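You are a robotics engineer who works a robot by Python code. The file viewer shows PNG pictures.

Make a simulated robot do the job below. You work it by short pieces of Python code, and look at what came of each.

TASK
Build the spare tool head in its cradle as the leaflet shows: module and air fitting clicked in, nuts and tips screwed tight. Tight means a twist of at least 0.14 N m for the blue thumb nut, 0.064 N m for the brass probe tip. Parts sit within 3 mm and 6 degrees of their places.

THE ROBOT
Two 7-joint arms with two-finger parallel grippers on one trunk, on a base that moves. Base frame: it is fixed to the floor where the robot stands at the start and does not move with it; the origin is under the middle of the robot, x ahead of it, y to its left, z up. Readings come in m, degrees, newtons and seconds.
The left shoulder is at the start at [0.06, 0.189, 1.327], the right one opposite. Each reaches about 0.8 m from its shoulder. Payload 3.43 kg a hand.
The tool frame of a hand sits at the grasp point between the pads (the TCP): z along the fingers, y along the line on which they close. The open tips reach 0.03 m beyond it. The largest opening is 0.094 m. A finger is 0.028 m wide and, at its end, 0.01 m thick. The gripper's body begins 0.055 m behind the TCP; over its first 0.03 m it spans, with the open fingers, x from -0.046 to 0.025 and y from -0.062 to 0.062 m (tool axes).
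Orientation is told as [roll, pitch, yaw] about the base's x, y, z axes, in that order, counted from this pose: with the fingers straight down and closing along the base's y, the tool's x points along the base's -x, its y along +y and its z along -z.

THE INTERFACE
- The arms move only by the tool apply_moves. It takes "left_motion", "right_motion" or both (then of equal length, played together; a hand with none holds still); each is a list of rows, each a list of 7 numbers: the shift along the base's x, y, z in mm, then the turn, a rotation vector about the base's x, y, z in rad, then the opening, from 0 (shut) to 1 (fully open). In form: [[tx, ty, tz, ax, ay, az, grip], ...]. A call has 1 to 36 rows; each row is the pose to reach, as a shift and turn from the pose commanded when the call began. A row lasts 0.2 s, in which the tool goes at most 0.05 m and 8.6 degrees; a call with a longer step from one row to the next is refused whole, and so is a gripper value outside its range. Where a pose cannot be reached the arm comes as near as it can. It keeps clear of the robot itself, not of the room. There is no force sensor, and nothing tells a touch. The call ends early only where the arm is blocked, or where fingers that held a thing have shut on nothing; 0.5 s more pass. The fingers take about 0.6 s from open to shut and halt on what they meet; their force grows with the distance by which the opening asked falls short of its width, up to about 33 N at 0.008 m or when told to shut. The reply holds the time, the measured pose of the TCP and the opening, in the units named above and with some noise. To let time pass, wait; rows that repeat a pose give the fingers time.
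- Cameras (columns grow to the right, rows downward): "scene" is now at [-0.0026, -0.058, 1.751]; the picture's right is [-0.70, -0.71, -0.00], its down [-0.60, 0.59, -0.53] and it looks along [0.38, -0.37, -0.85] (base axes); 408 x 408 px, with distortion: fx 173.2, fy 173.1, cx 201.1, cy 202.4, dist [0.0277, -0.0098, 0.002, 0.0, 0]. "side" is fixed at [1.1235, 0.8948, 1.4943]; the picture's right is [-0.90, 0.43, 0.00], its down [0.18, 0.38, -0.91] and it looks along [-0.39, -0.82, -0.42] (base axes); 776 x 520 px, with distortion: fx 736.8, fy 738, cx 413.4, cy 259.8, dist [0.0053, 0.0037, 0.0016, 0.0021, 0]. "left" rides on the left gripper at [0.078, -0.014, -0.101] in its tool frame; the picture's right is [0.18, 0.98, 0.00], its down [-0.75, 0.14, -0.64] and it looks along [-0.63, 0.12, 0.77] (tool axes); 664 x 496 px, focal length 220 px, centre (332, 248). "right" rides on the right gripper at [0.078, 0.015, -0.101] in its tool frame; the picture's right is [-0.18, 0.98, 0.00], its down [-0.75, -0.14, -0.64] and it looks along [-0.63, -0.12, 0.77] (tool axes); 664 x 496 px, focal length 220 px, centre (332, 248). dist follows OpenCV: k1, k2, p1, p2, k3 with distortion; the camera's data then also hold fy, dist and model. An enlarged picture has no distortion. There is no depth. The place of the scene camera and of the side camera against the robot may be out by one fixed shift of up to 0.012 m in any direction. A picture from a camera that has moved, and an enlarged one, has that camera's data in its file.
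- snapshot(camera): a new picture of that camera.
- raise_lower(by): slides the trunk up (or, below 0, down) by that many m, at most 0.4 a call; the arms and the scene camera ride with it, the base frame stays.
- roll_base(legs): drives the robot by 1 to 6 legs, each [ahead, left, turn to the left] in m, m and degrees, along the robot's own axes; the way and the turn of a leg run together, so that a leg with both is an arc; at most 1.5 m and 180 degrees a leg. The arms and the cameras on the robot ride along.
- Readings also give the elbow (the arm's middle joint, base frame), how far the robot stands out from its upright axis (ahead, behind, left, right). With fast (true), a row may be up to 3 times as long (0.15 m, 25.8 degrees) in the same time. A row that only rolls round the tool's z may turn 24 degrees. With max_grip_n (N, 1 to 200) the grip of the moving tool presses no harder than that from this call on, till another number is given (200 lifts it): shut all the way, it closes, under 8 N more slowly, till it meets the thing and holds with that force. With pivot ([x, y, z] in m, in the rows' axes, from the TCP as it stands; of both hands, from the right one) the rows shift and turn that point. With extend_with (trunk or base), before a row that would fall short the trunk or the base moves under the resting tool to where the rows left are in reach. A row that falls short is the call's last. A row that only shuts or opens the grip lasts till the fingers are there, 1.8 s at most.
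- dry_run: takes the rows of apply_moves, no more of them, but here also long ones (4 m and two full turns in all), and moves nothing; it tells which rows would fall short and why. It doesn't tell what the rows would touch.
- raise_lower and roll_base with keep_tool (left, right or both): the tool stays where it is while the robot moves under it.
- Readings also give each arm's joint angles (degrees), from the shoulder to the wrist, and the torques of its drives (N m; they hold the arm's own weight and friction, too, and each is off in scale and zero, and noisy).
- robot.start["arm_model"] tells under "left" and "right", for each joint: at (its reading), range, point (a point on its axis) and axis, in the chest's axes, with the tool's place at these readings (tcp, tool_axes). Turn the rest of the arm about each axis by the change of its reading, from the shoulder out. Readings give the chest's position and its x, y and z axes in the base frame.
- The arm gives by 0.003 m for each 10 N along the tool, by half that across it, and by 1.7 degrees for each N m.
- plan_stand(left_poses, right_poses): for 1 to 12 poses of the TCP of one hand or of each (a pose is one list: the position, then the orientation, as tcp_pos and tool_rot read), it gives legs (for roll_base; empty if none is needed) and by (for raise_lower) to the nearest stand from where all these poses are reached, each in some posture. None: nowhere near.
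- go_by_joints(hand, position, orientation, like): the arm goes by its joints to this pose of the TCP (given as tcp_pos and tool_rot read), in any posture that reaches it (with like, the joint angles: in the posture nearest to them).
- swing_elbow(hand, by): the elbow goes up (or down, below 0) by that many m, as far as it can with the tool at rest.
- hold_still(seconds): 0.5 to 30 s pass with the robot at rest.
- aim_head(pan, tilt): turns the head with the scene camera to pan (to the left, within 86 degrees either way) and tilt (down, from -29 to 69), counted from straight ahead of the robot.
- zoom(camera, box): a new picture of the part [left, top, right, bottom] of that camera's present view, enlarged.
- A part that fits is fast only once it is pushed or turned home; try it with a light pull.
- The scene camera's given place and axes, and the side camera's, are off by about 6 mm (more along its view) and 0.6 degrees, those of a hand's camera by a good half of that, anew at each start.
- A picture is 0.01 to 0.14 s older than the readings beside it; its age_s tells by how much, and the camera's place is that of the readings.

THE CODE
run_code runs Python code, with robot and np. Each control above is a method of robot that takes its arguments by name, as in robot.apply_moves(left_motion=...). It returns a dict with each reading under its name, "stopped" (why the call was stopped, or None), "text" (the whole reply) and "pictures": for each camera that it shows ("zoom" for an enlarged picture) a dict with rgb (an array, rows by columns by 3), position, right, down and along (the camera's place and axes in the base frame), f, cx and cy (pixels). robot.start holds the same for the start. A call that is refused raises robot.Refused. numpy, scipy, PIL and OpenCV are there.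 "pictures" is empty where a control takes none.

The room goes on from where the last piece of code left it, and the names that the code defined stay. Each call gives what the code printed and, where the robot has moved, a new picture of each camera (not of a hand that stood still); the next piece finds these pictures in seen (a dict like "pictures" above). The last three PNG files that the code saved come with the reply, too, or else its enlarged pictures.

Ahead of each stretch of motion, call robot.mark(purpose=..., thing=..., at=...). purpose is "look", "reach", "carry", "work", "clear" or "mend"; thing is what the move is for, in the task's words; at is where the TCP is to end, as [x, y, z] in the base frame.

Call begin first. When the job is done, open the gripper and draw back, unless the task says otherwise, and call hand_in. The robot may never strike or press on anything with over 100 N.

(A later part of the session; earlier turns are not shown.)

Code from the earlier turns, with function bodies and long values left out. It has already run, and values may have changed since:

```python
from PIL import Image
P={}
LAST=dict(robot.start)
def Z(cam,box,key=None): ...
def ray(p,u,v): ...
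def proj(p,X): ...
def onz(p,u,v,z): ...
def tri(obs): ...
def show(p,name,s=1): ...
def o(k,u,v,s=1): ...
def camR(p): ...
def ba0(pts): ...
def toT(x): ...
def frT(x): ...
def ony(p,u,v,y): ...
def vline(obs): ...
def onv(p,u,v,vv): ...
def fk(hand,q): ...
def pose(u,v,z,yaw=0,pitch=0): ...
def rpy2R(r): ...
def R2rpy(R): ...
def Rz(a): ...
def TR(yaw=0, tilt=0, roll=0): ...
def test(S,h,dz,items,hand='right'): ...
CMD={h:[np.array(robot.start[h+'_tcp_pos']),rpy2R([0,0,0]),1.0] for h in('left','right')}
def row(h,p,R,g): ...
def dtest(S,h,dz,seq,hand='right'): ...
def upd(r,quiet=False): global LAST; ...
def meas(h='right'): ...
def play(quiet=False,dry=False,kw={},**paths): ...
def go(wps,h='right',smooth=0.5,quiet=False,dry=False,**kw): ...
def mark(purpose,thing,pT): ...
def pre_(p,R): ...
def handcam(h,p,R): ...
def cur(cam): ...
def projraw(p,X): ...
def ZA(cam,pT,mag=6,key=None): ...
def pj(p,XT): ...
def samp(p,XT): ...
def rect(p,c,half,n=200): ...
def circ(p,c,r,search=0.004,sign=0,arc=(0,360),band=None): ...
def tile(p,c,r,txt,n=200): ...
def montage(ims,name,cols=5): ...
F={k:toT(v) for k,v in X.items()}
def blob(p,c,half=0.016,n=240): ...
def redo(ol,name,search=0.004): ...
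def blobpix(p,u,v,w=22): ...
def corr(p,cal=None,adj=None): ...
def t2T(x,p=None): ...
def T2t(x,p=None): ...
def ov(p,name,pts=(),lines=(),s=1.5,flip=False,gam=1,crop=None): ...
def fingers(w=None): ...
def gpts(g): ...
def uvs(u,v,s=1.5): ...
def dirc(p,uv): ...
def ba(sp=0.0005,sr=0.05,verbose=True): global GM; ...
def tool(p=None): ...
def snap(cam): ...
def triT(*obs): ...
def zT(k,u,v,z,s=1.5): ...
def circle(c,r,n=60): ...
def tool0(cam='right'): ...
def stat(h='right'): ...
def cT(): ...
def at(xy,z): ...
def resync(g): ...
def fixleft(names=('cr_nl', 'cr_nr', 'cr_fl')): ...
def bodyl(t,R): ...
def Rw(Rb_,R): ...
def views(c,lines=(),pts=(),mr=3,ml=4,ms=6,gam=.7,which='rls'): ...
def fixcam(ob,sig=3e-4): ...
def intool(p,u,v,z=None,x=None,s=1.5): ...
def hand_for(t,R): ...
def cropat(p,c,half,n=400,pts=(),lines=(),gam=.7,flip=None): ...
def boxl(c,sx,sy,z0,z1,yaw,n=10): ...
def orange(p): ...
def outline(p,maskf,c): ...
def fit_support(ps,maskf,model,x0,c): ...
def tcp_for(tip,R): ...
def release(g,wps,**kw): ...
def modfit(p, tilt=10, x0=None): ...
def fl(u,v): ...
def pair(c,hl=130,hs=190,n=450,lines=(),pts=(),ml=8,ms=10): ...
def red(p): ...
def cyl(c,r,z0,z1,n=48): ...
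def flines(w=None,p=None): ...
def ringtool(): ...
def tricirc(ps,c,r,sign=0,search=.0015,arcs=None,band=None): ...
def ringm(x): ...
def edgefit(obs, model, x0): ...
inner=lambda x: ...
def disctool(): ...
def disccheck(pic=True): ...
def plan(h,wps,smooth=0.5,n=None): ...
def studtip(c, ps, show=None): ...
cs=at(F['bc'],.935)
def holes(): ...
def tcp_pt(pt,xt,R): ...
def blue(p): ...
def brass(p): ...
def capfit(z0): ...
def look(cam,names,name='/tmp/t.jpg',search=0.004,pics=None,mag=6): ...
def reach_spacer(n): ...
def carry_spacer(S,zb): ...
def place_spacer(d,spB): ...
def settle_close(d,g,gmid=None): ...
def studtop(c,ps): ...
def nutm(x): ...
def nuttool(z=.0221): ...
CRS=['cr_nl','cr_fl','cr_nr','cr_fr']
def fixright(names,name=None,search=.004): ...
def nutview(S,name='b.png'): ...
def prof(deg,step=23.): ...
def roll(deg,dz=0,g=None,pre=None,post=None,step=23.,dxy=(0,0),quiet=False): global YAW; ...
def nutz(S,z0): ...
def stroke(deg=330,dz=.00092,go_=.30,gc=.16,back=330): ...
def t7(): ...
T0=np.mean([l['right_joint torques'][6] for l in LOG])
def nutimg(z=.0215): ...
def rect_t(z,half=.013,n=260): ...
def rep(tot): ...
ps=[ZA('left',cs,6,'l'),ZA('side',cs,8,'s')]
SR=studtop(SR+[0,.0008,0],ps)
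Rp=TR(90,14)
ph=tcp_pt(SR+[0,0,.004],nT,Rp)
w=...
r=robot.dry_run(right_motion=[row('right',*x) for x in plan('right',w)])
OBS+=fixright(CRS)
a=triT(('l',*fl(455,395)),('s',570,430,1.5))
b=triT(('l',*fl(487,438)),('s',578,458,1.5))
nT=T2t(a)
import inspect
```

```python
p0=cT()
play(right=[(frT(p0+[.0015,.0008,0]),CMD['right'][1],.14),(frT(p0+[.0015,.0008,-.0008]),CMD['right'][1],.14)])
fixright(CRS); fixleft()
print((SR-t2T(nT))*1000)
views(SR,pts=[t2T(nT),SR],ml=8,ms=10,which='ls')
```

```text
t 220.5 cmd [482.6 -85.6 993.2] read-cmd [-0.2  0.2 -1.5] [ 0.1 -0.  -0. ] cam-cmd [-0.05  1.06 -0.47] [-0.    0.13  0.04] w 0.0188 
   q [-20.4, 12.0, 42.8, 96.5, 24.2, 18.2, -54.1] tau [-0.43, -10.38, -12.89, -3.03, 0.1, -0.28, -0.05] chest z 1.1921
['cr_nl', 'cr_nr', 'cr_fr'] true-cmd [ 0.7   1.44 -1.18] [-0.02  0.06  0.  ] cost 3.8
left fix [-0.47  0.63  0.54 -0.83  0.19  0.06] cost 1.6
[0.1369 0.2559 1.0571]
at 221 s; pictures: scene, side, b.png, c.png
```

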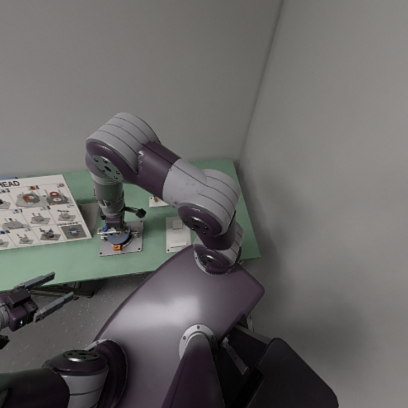

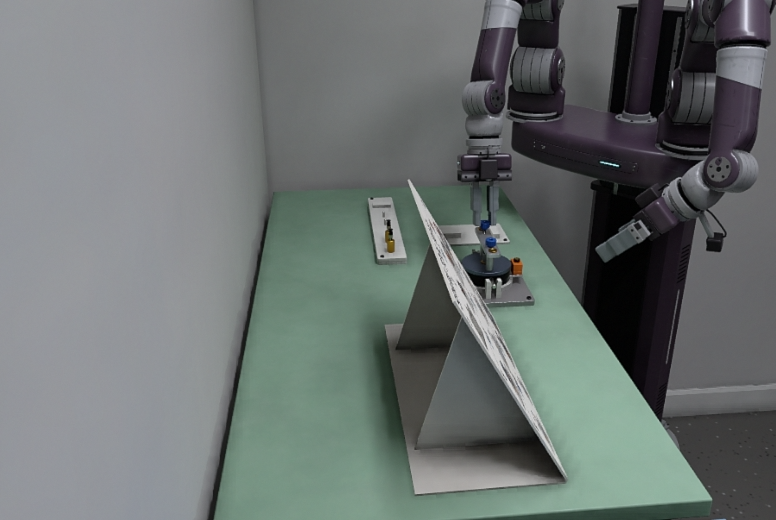

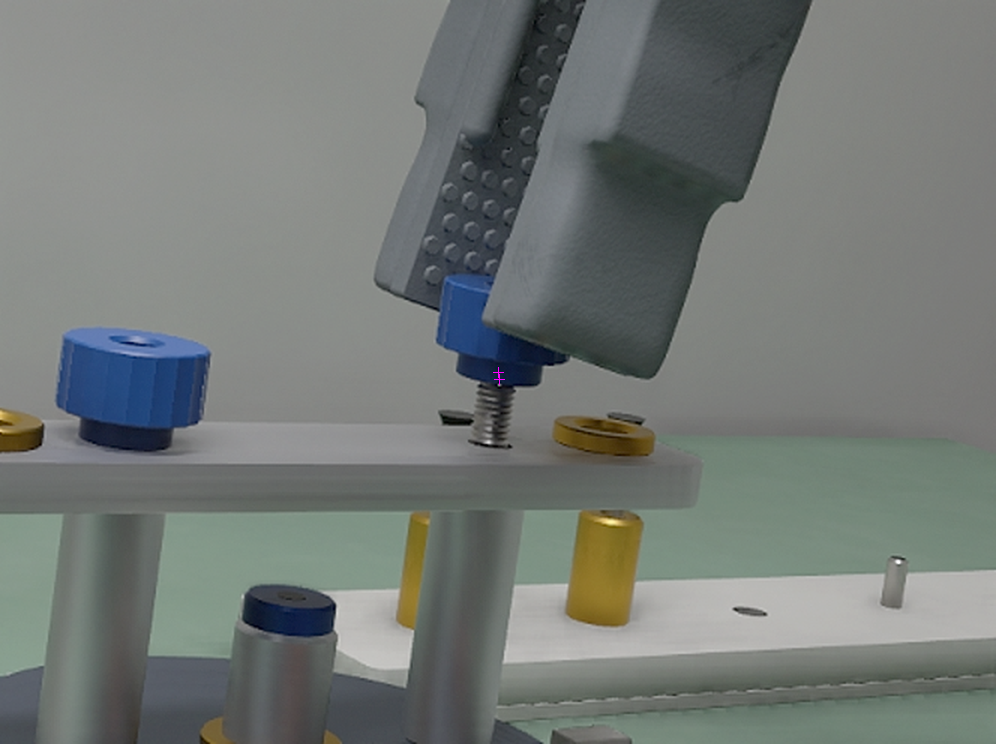

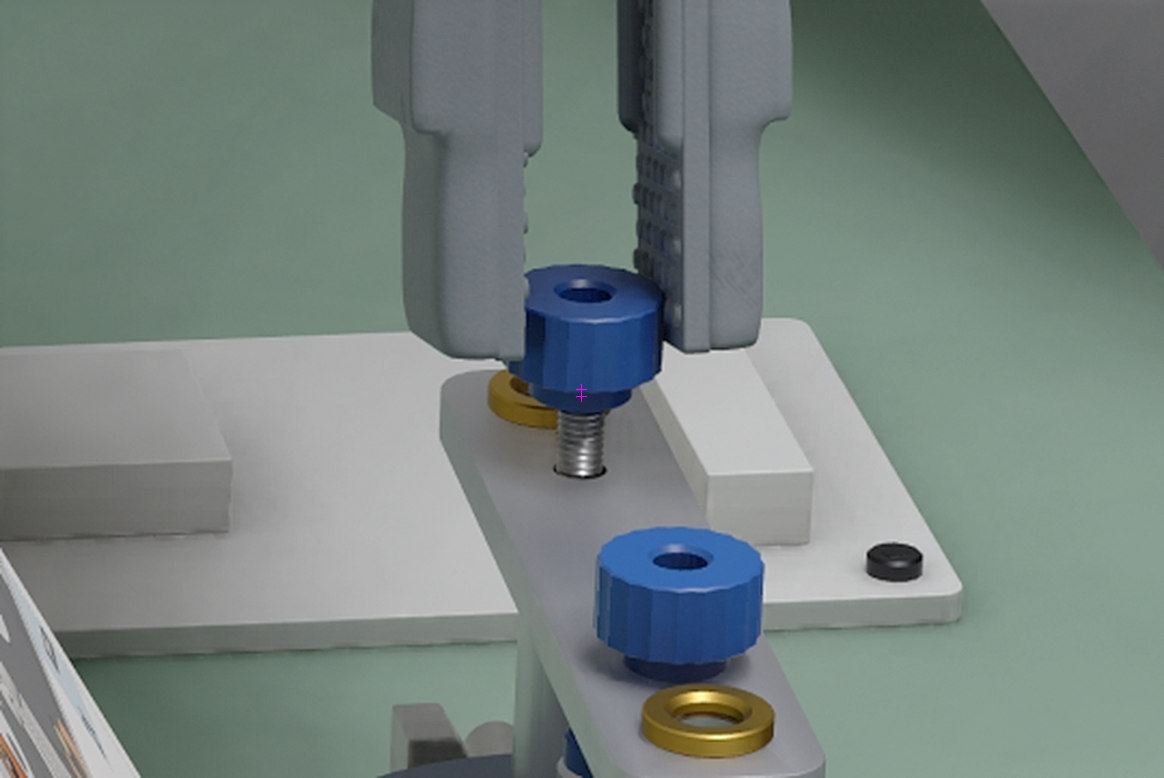

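```python
go([(cT()+[0,0,-.0066],None,None,.008)])
fixright(CRS); fixleft()
print((SR-t2T(nT))*1000, t2T(nT))
views(SR,pts=[t2T(nT),SR],ml=8,ms=10,which='ls')
print(nutz(SR,.9635))
```

```text
t 222.1 cmd [482.6 -85.6 986.6] read-cmd [ 0.2  0.3 -0.4] [ 0.1 -0.1 -0.1] cam-cmd [-0.05  0.33 -0.13] [ 0.01  0.03 -0.16] w 0.0188 
   q [-20.4, 12.2, 43.7, 96.1, 25.3, 17.5, -55.2] tau [0.1, -10.15, -12.28, -2.87, 0.02, -0.02, -0.02] chest z 1.1921
['cr_nl', 'cr_nr', 'cr_fr'] true-cmd [0.19 1.12 0.44] [ 0.04 -0.07 -0.03] cost 4.5
left fix [-0.51  0.64  0.55 -0.71  0.16  0.13] cost 1.6
[0.5579 0.5367 6.0314] [ 0.4825 -0.0767  0.9509]
965.14
at 222 s; pictures: scene, right, side, b.png, c.png
```

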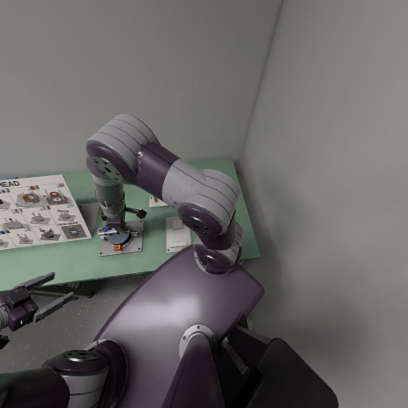

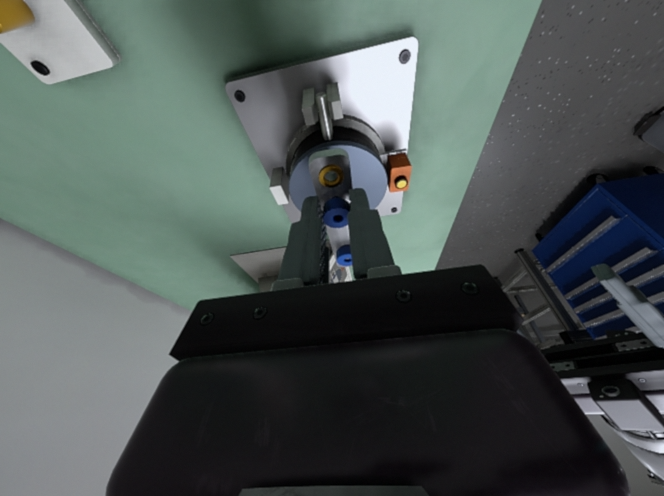

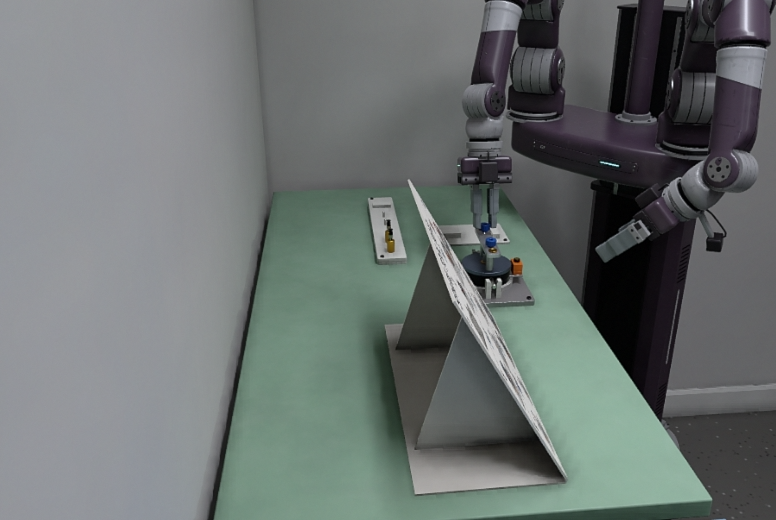

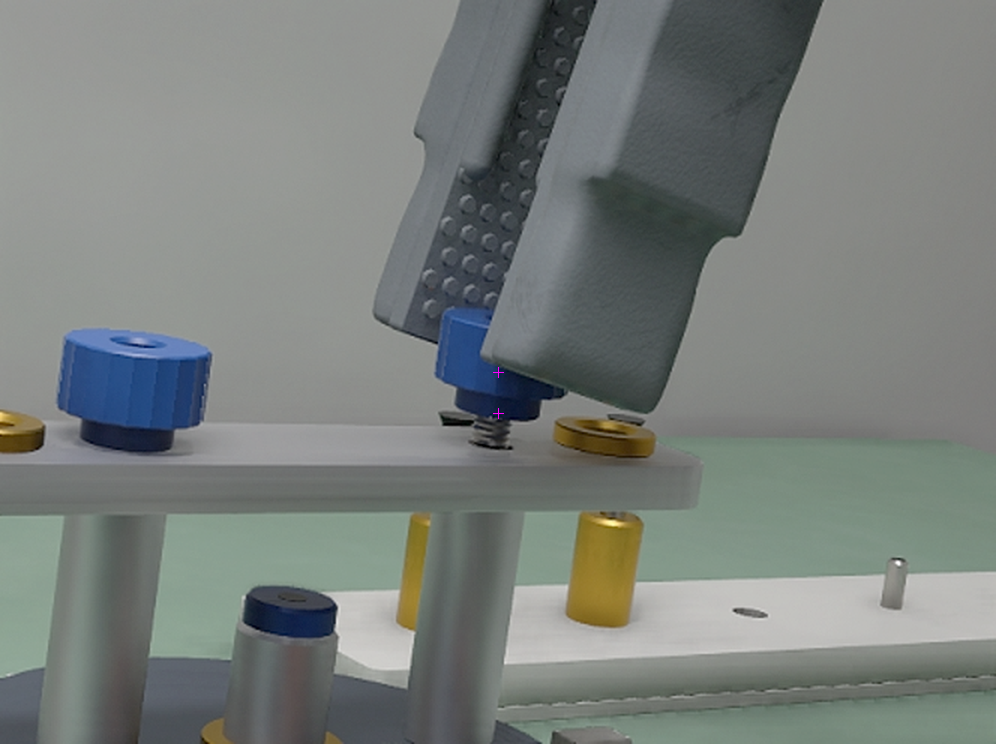

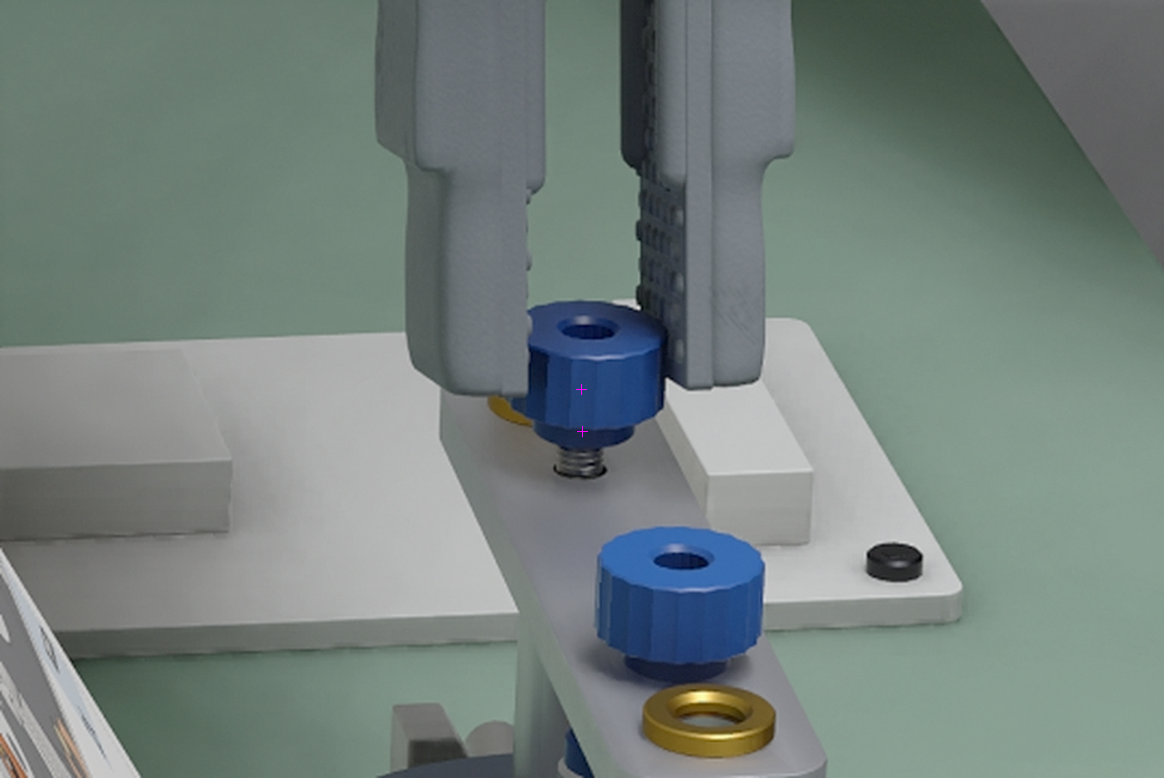

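```python
tg=at(SR,.9842)+[-.0003,-.0006,0]
mark('work','blue thumb nut',tg)
release(.30,[(tg,TR(102,0),None,.03,35)])
YAW=102
roll(124)
fixright(CRS); fixleft()
print('tip centre - stud',(t2T(np.array([0,0,.026]))-SR)*1000)
print(nutz(SR,.9635))
views(SR,pts=[t2T(np.array([0,0,.03])),SR],ml=8,ms=10,which='ls')
```

```text
t 224.0 cmd [482.8 -76.7 984.2] read-cmd [0.5 1.7 0.3] [-0.2 -0.1 -0.2] cam-cmd [ 0.75  1.42 -0.78] [-0.2  -0.11 -0.19] w 0.0278 
   q [-24.9, 23.7, 33.2, 89.4, -0.4, 33.7, -38.7] tau [-0.84, -11.89, -12.89, -2.98, 0.0, -0.03, 0.06] chest z 1.1921
t 225.9 cmd [482.8 -76.7 984.2] read-cmd [ 0.   0.2 -0.9] [-0.1  0.1  0.2] cam-cmd [-0.92 -0.5  -0.86] [-0.   -0.06  0.1 ] w 0.0278 
   q [-24.9, 23.8, 33.1, 89.6, 0.0, 33.4, -163.4] tau [0.13, -12.18, -13.08, -2.89, 0.04, -0.11, -0.08] chest z 1.1921
['cr_nl', 'cr_fr'] true-cmd [-0.59  0.68 -0.56] [ 0.03 -0.06  0.06] cost 0.9
left fix [-0.53  0.66  0.56 -0.72  0.16 -0.05] cost 1.6
tip centre - stud [-0.8642  0.0958  0.68  ]
963.66
at 226 s; pictures: scene, right, side, b.png, c.png
```

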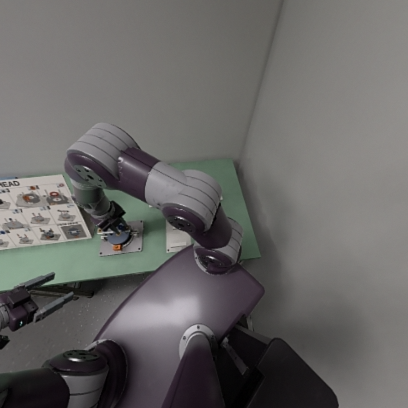

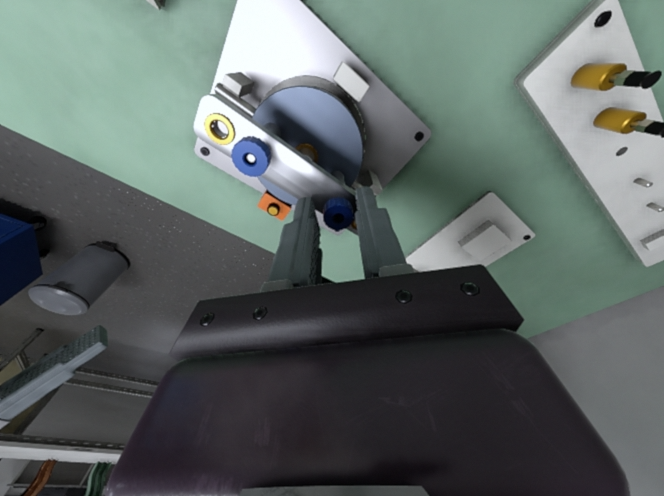

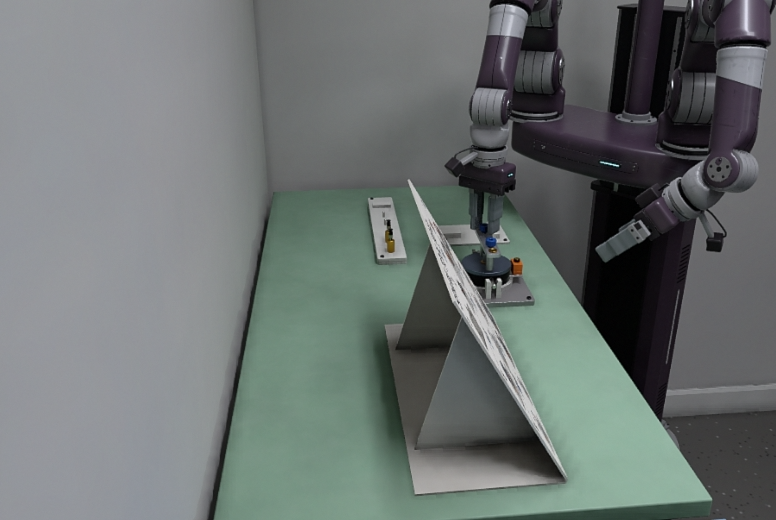

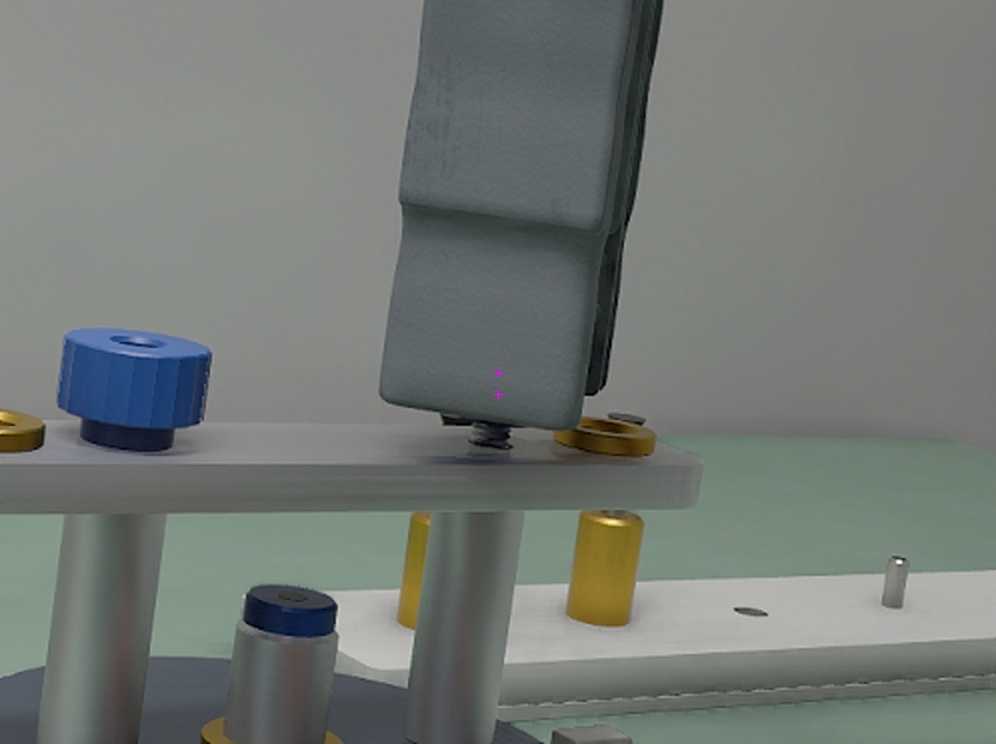

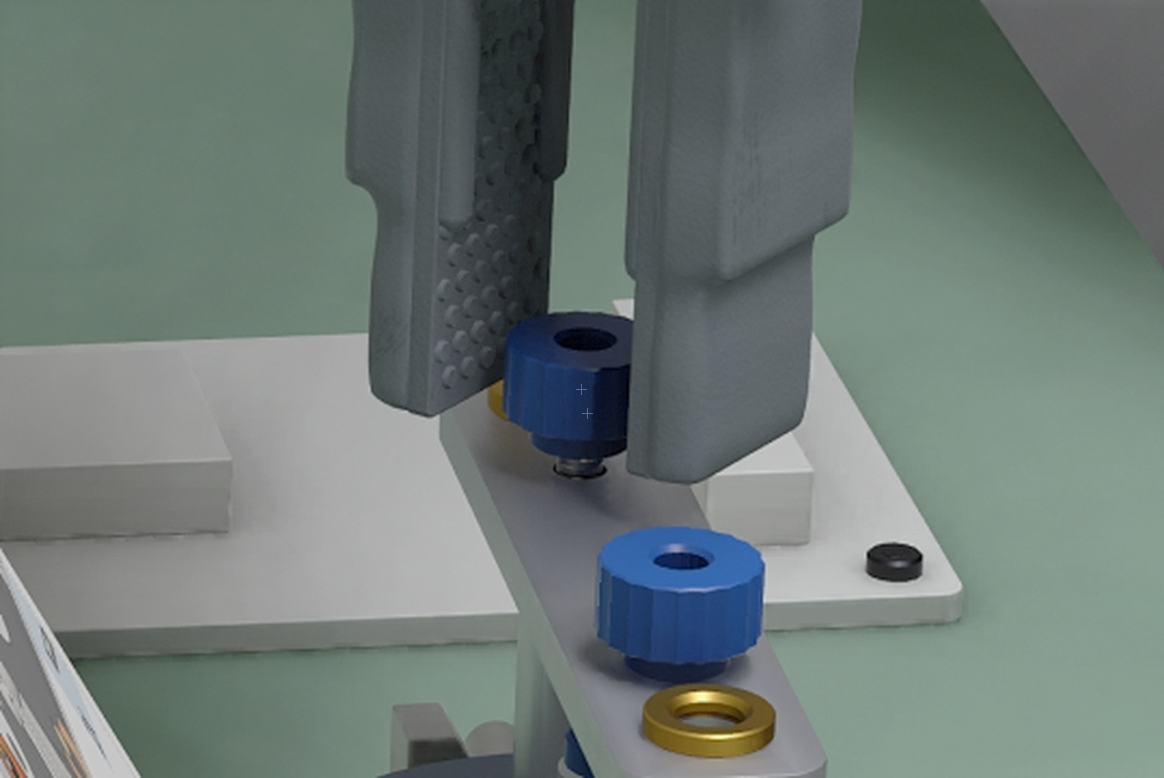

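```python
roll(-326,-.0009,.16,pre=.16,dxy=(.0005,0))
print(nutz(SR,.9627), t7())
fixright(CRS); print('tip centre - stud',(t2T(np.array([0,0,.026]))-SR)*1000)
nutview(SR)
```

```text
t 229.9 cmd [483.3 -76.7 983.3] read-cmd [-0.8  0.3 -1. ] [-0.1  0.3 -0.1] cam-cmd [ 0.65 -0.66  0.05] [-0.14  0.15 -0.14] w 0.019 
   q [-24.7, 24.2, 32.8, 89.7, 0.2, 33.5, 162.5] tau [0.02, -12.39, -15.51, -4.46, -0.04, -0.36, -0.08] chest z 1.1921
962.82 -0.08
['cr_nl', 'cr_nr', 'cr_fr'] true-cmd [ 0.67 -0.16 -0.32] [-0.11  0.3  -0.16] cost 23.0
tip centre - stud [ 0.7361 -0.8089  0.0278]
at 230 s; pictures: scene, right, side, b.png
```

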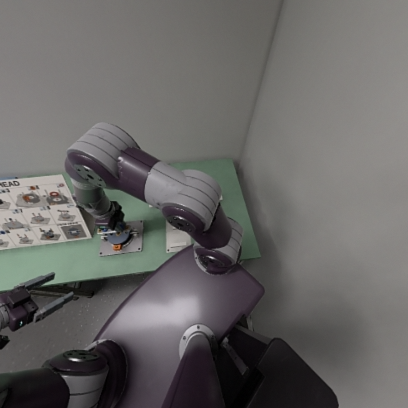

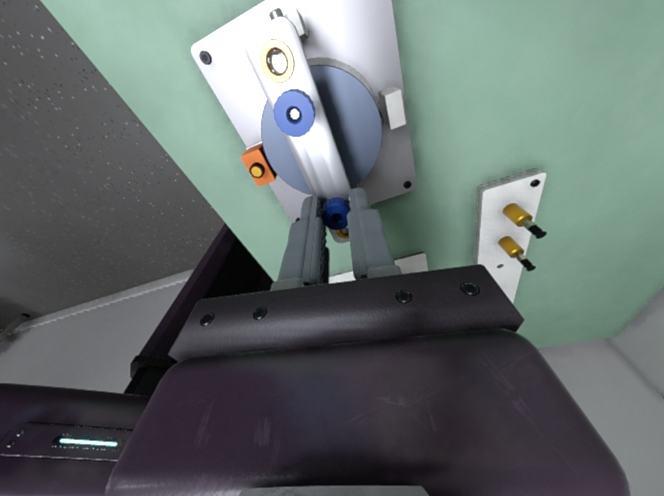

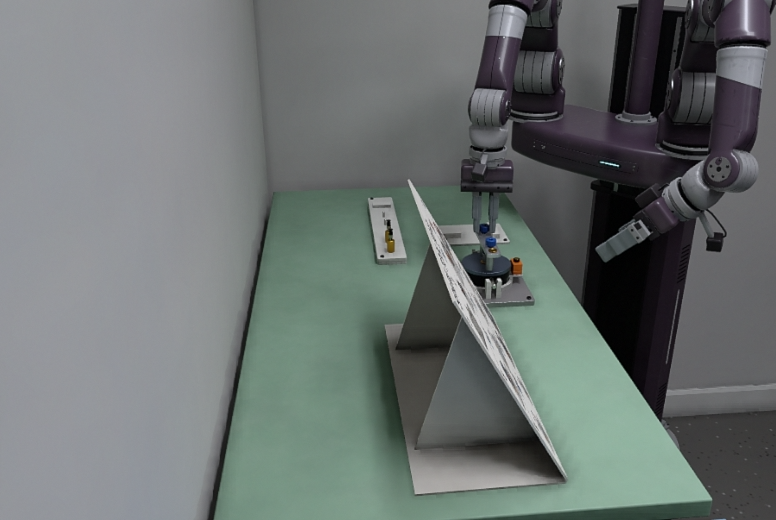

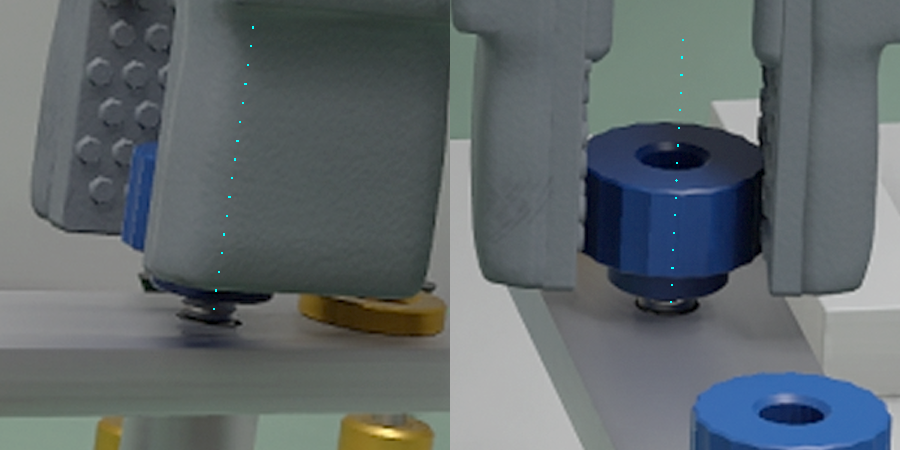

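```python
z=.96282
for k in range(3):
    roll(326,.0004,.30,pre=.30,post=.16,quiet=True); roll(-326,-.0009)
    z-=.0009; zz=nutz(SR,z); t=t7(); print(k,zz,t); z=zz/1000
    if abs(t-T0)>.13 or z<.9598: break
nutview(SR)
```

```text
t 239.1 cmd [483.3 -76.7 982.8] read-cmd [-0.6  0.6  0. ] [ 0.   0.2 -0.1] cam-cmd [-1.2   1.04 -0.05] [ 0.11  0.19 -0.12] w 0.0193 
   q [-24.7, 24.2, 32.5, 90.1, 0.4, 33.1, 162.3] tau [-0.04, -14.44, -16.54, -4.36, 0.03, -0.1, -0.08] chest z 1.1916
0 962.12 -0.08
t 248.1 cmd [483.3 -76.7 982.3] read-cmd [1.3 0.  0.9] [-0.1  0.2 -0.3] cam-cmd [-0.58  0.36  1.46] [-0.08  0.12 -0.45] w 0.0191 
   q [-24.7, 24.5, 32.0, 90.3, 0.1, 33.2, 162.8] tau [-0.31, -10.84, -12.95, -3.62, -0.11, -0.34, 0.05] chest z 1.1928
1 960.94 0.05
t 256.6 cmd [483.3 -76.7 981.8] read-cmd [ 0.3 -0.8 -0.1] [-0.2  0.2 -0.2] cam-cmd [-0.9  -0.79 -0.01] [-0.05  0.26 -0.22] w 0.019 
   q [-24.7, 24.7, 31.9, 90.5, 0.4, 33.0, 162.4] tau [-0.33, -12.56, -14.43, -4.06, 0.09, -0.75, -0.02] chest z 1.1928
2 960.0 -0.02
at 257 s; pictures: scene, side, b.png
```

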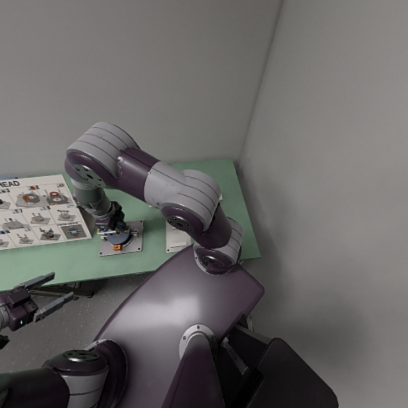

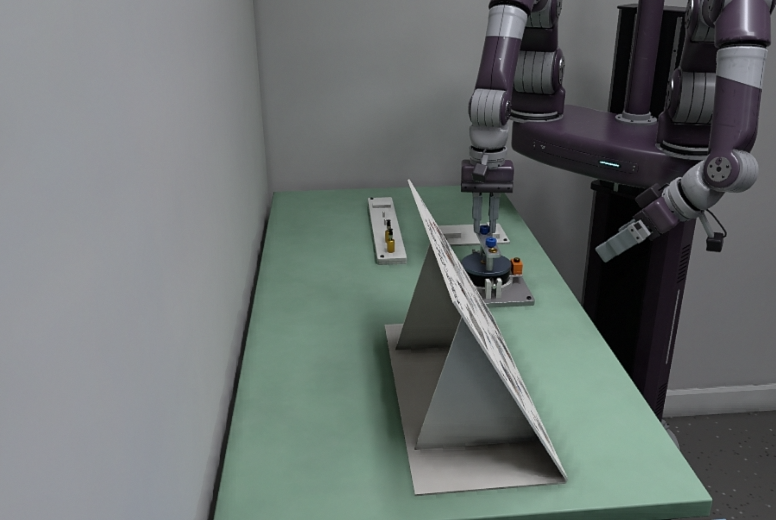

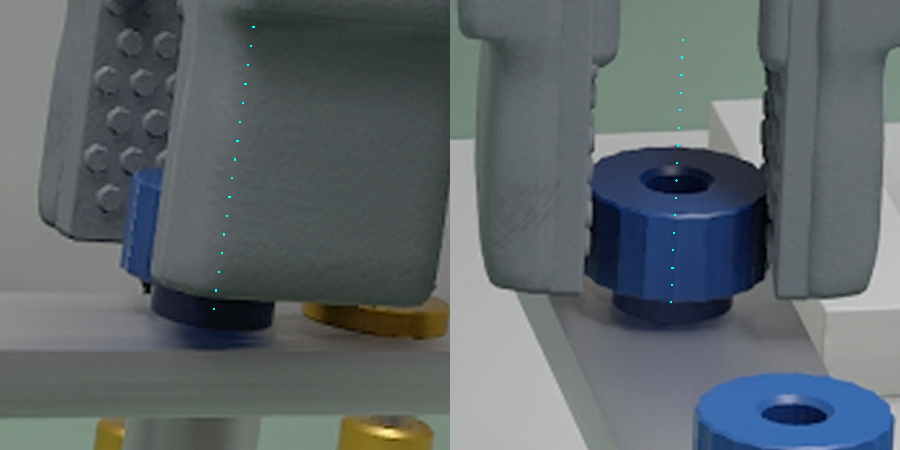

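```python
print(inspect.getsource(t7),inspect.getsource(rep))
roll(300,.0004,.30,pre=.30,post=.10,quiet=True); im0=nutimg()
roll(-135,-.0004); tot=135
print(tot,t7(),nutz(SR,.9596))
im1=nutimg(); montage([im0,im1],'a.png',2); nutview(SR)
```

```text
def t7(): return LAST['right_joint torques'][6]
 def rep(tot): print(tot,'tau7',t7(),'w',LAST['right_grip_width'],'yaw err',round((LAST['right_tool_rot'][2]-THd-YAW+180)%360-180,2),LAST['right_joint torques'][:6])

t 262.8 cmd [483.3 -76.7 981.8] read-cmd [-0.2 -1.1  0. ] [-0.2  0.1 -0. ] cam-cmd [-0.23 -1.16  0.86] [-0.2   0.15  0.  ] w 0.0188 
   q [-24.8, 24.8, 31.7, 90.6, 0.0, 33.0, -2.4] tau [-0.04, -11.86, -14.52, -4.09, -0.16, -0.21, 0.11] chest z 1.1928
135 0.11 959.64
at 263 s; pictures: scene, right, side, a.png, b.png
```

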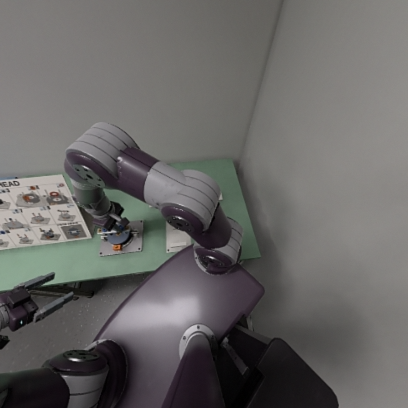

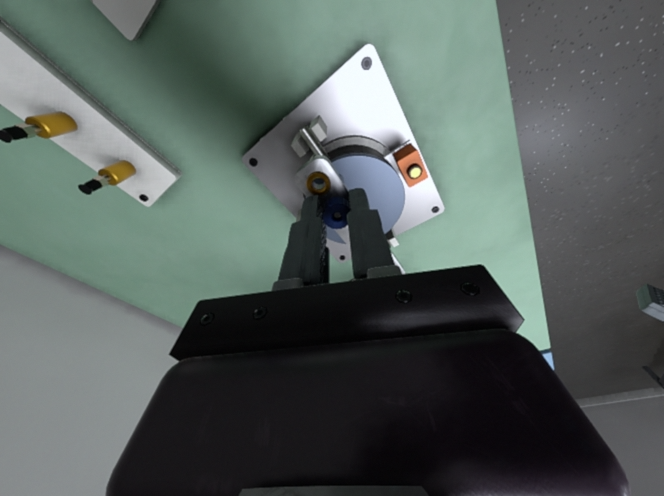

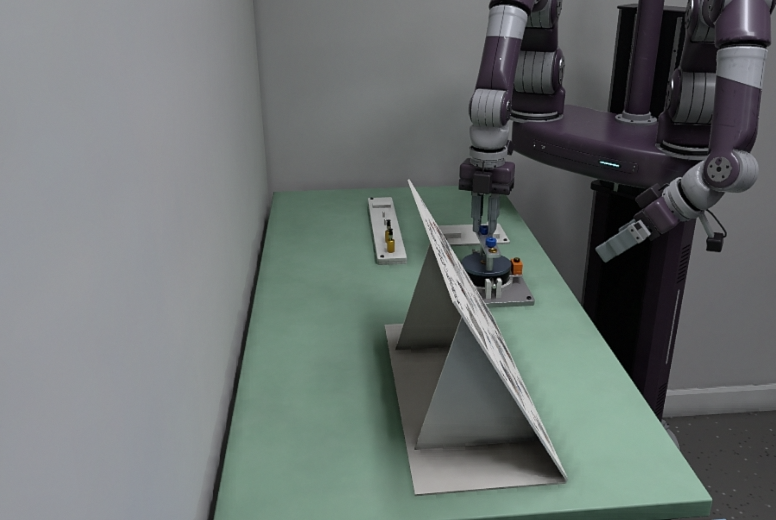

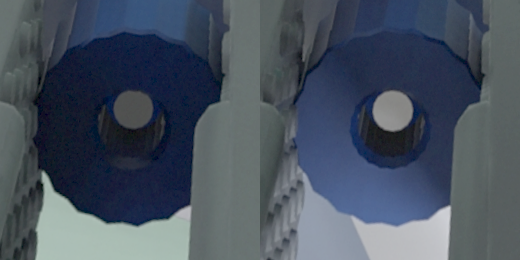

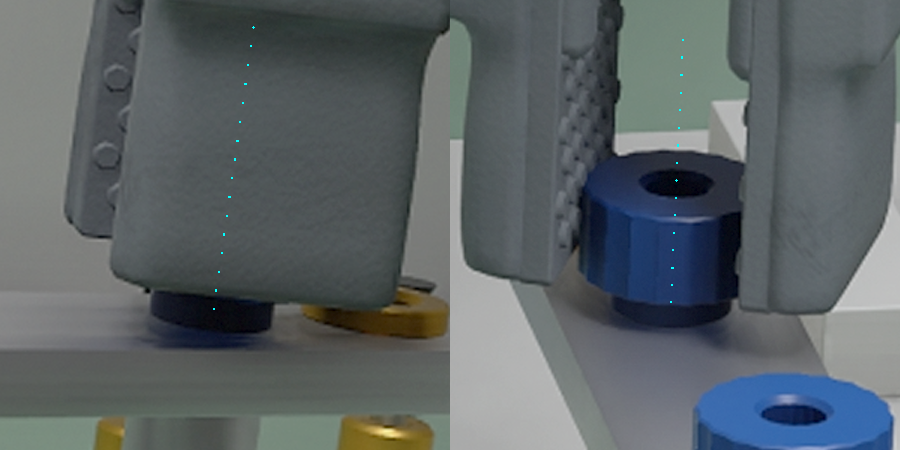

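```python
ims=[im1]; hist=[t7()]
for k in range(5):
    roll(-12,0,quiet=True); tot+=12; rep(tot); ims.append(nutimg()); hist.append(t7())
    if t7()-T0>.30 or (hist[-1]+hist[-2])/2-T0>.25: break
montage(ims,'a.png',3); print(nutz(SR,.9595)); nutview(SR)
```

```text
147 tau7 0.12 w 0.0188 yaw err 0.07 [-0.22, -12.0, -14.77, -4.24, 0.22, -0.29]
159 tau7 0.27 w 0.0188 yaw err 0.37 [0.78, -12.84, -14.93, -4.47, -0.22, -0.7]
171 tau7 0.14 w 0.0187 yaw err -0.13 [-0.2, -11.2, -13.19, -3.43, 0.14, -0.37]
183 tau7 0.27 w 0.0186 yaw err 0.37 [0.32, -12.02, -12.59, -2.51, -0.04, 0.36]
195 tau7 0.24 w 0.0185 yaw err 0.17 [0.02, -11.91, -14.23, -3.89, 0.16, -0.17]
957.18
at 266 s; pictures: scene, right, side, a.png, b.png
```

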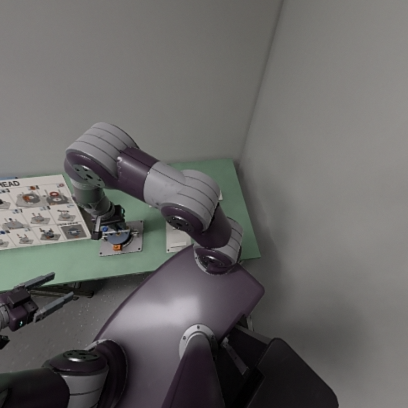

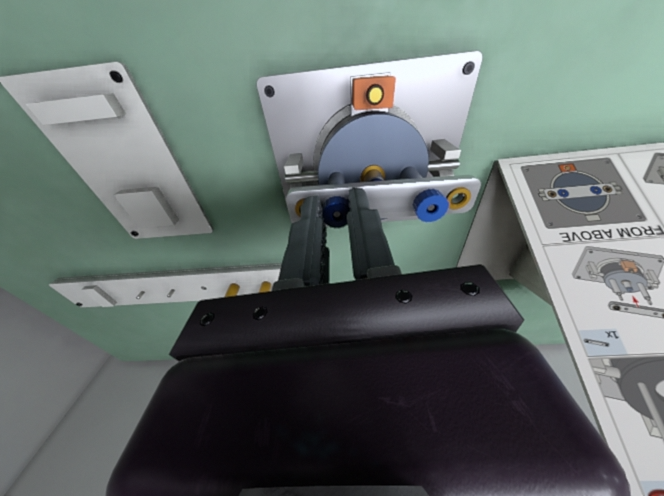

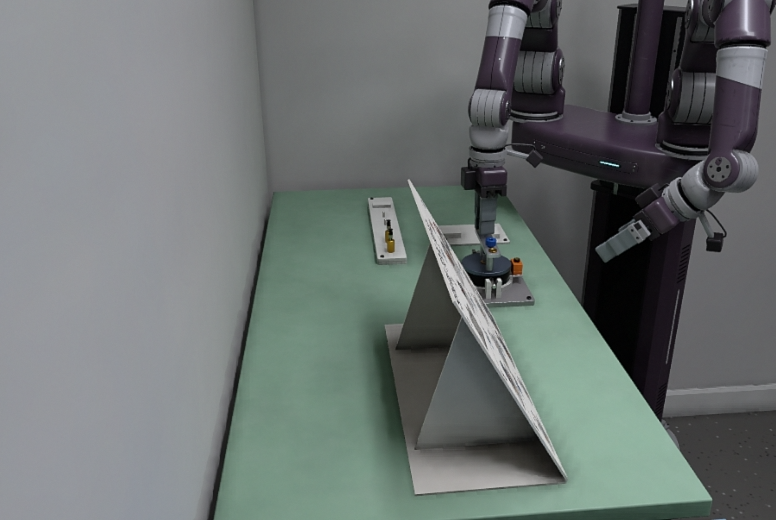

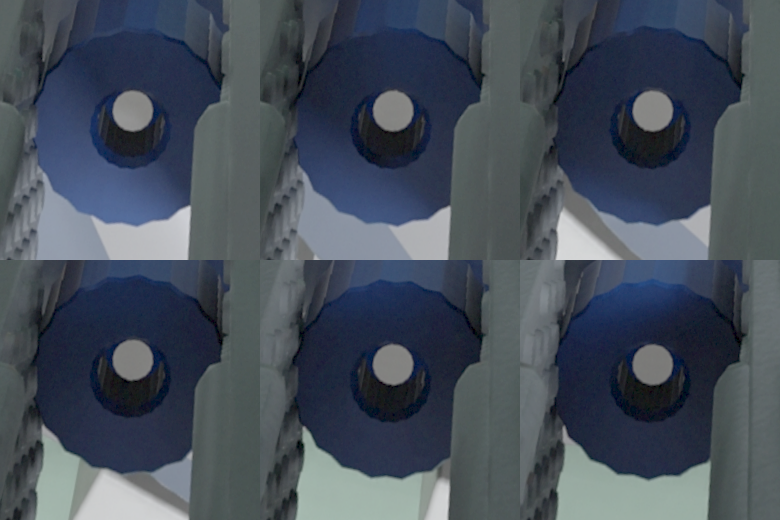

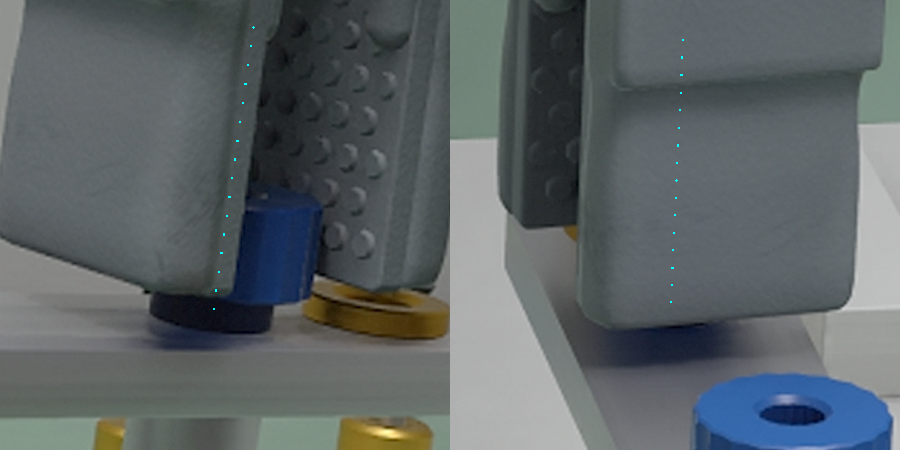

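```python
print([k for k in P if 'tip' in k]); print(F['tip1'],F['tip2'])
r=robot.zoom(camera='scene',box=[0,170,100,260]); Image.fromarray(r['pictures']['zoom']['rgb']).resize((1000,900),Image.LANCZOS).save('a.png')
ov(P['r41_tip1'],'b.png'); ov(P['r27_tip2'],'c.png')
```

```text
['r1_tip1', 'r1_tip2', 'r27_tip2', 'r41_tip1', 'r41_tip2']
[ 0.6545 -0.1958  0.9093] [ 0.6544 -0.2456  0.9092]
at 266 s; pictures: a.png, b.png, c.png
```

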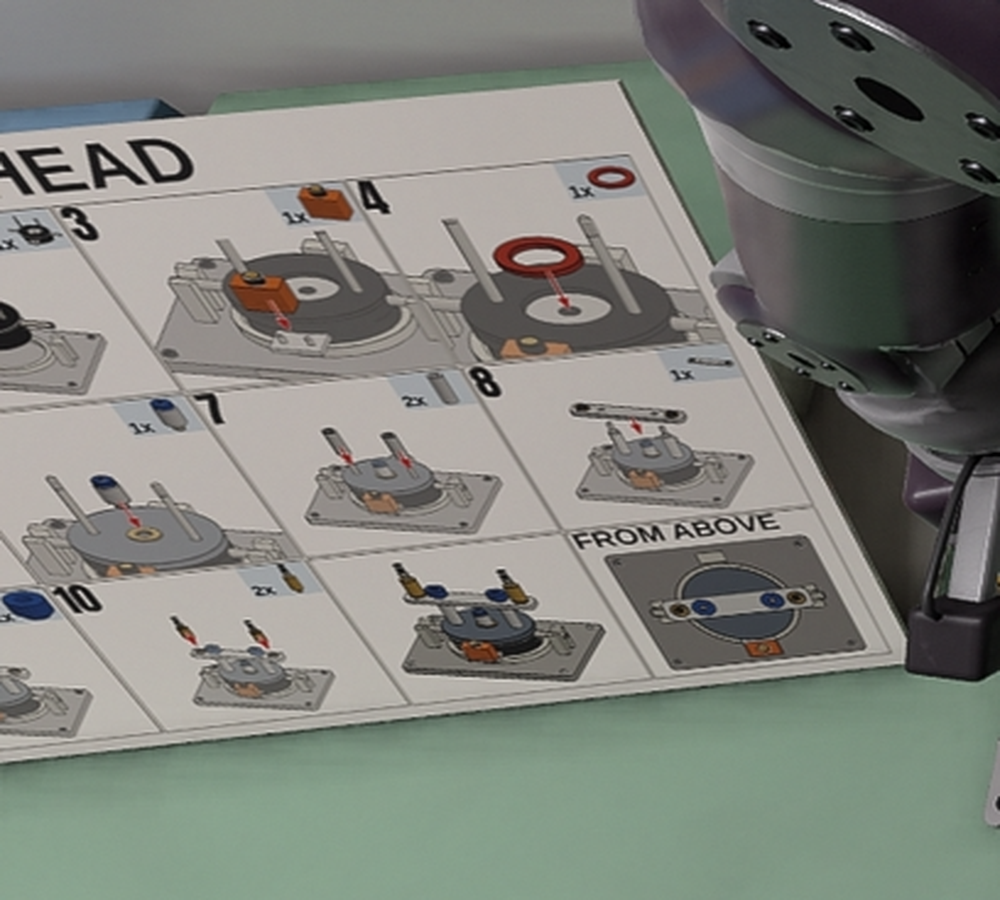

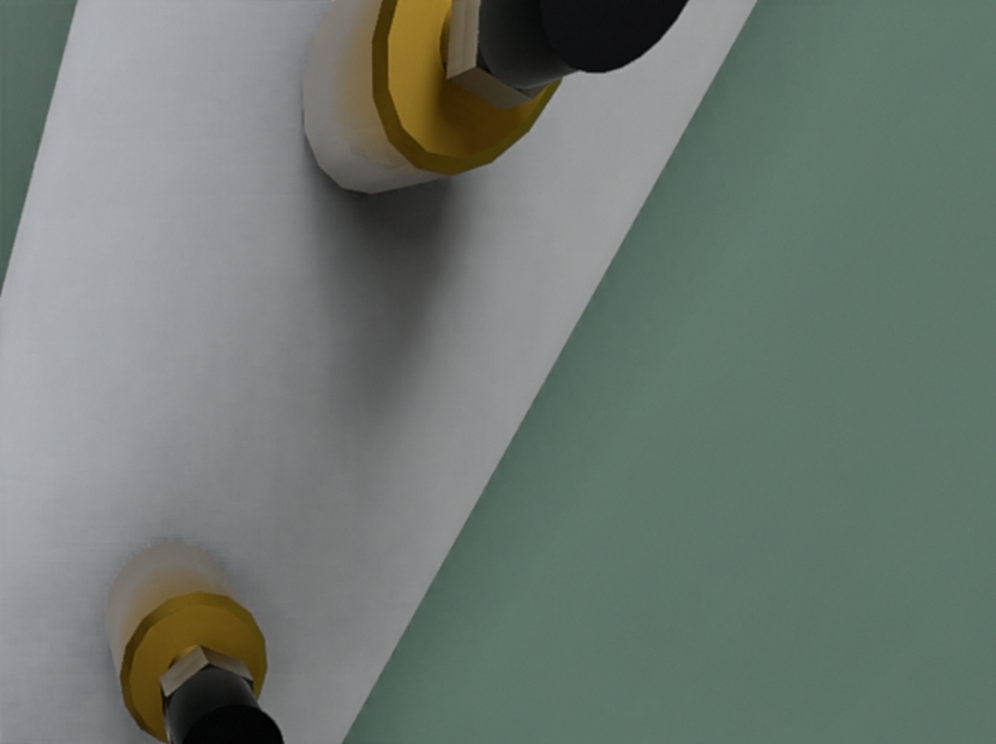

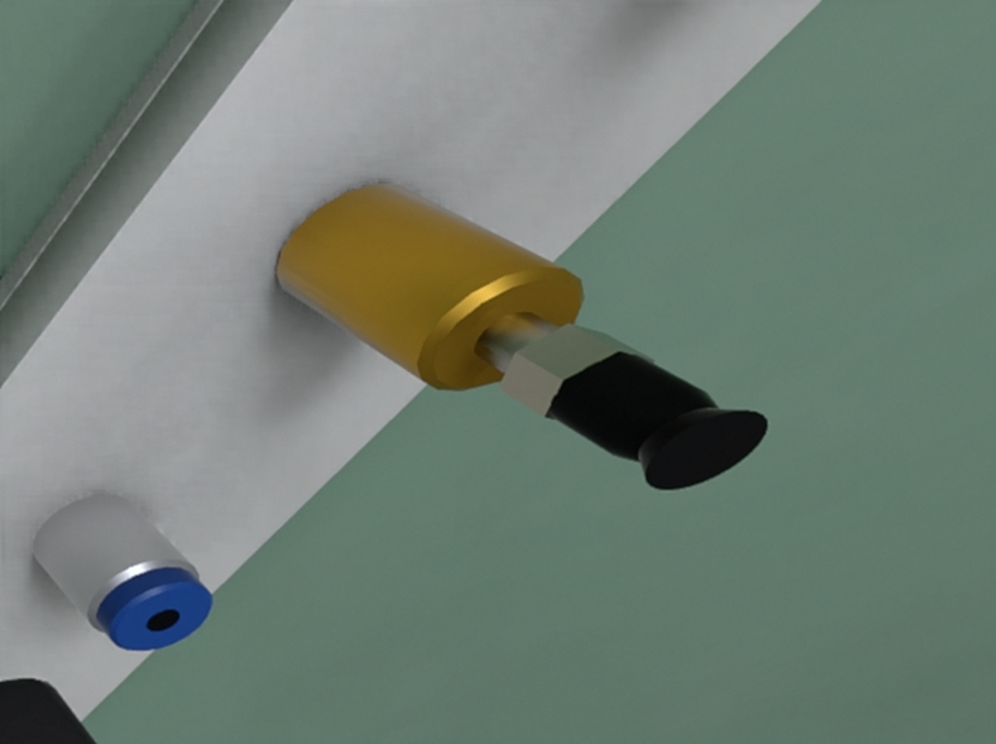

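```python
fixright(CRS); fixleft()
T1=np.array([.653,-.1965,.8635]); T2=np.array([.653,-.2465,.8635])
L=cyl(T1,.008,.8635,.890)+cyl(T2,.008,.8635,.890)+[circle(at(T1,.913),.005),circle(at(T2,.913),.005)]
views(at((T1+T2)/2,.885),lines=L,mr=6,ml=10,ms=8)
```

```text
['cr_nl', 'cr_nr'] true-cmd [0.18 0.6  0.44] [-0.27  0.34  0.29] cost 1.9
left fix [-0.5   0.64  0.65 -0.73  0.29 -0.11] cost 1.7
at 266 s; pictures: a.png, b.png, c.png
```

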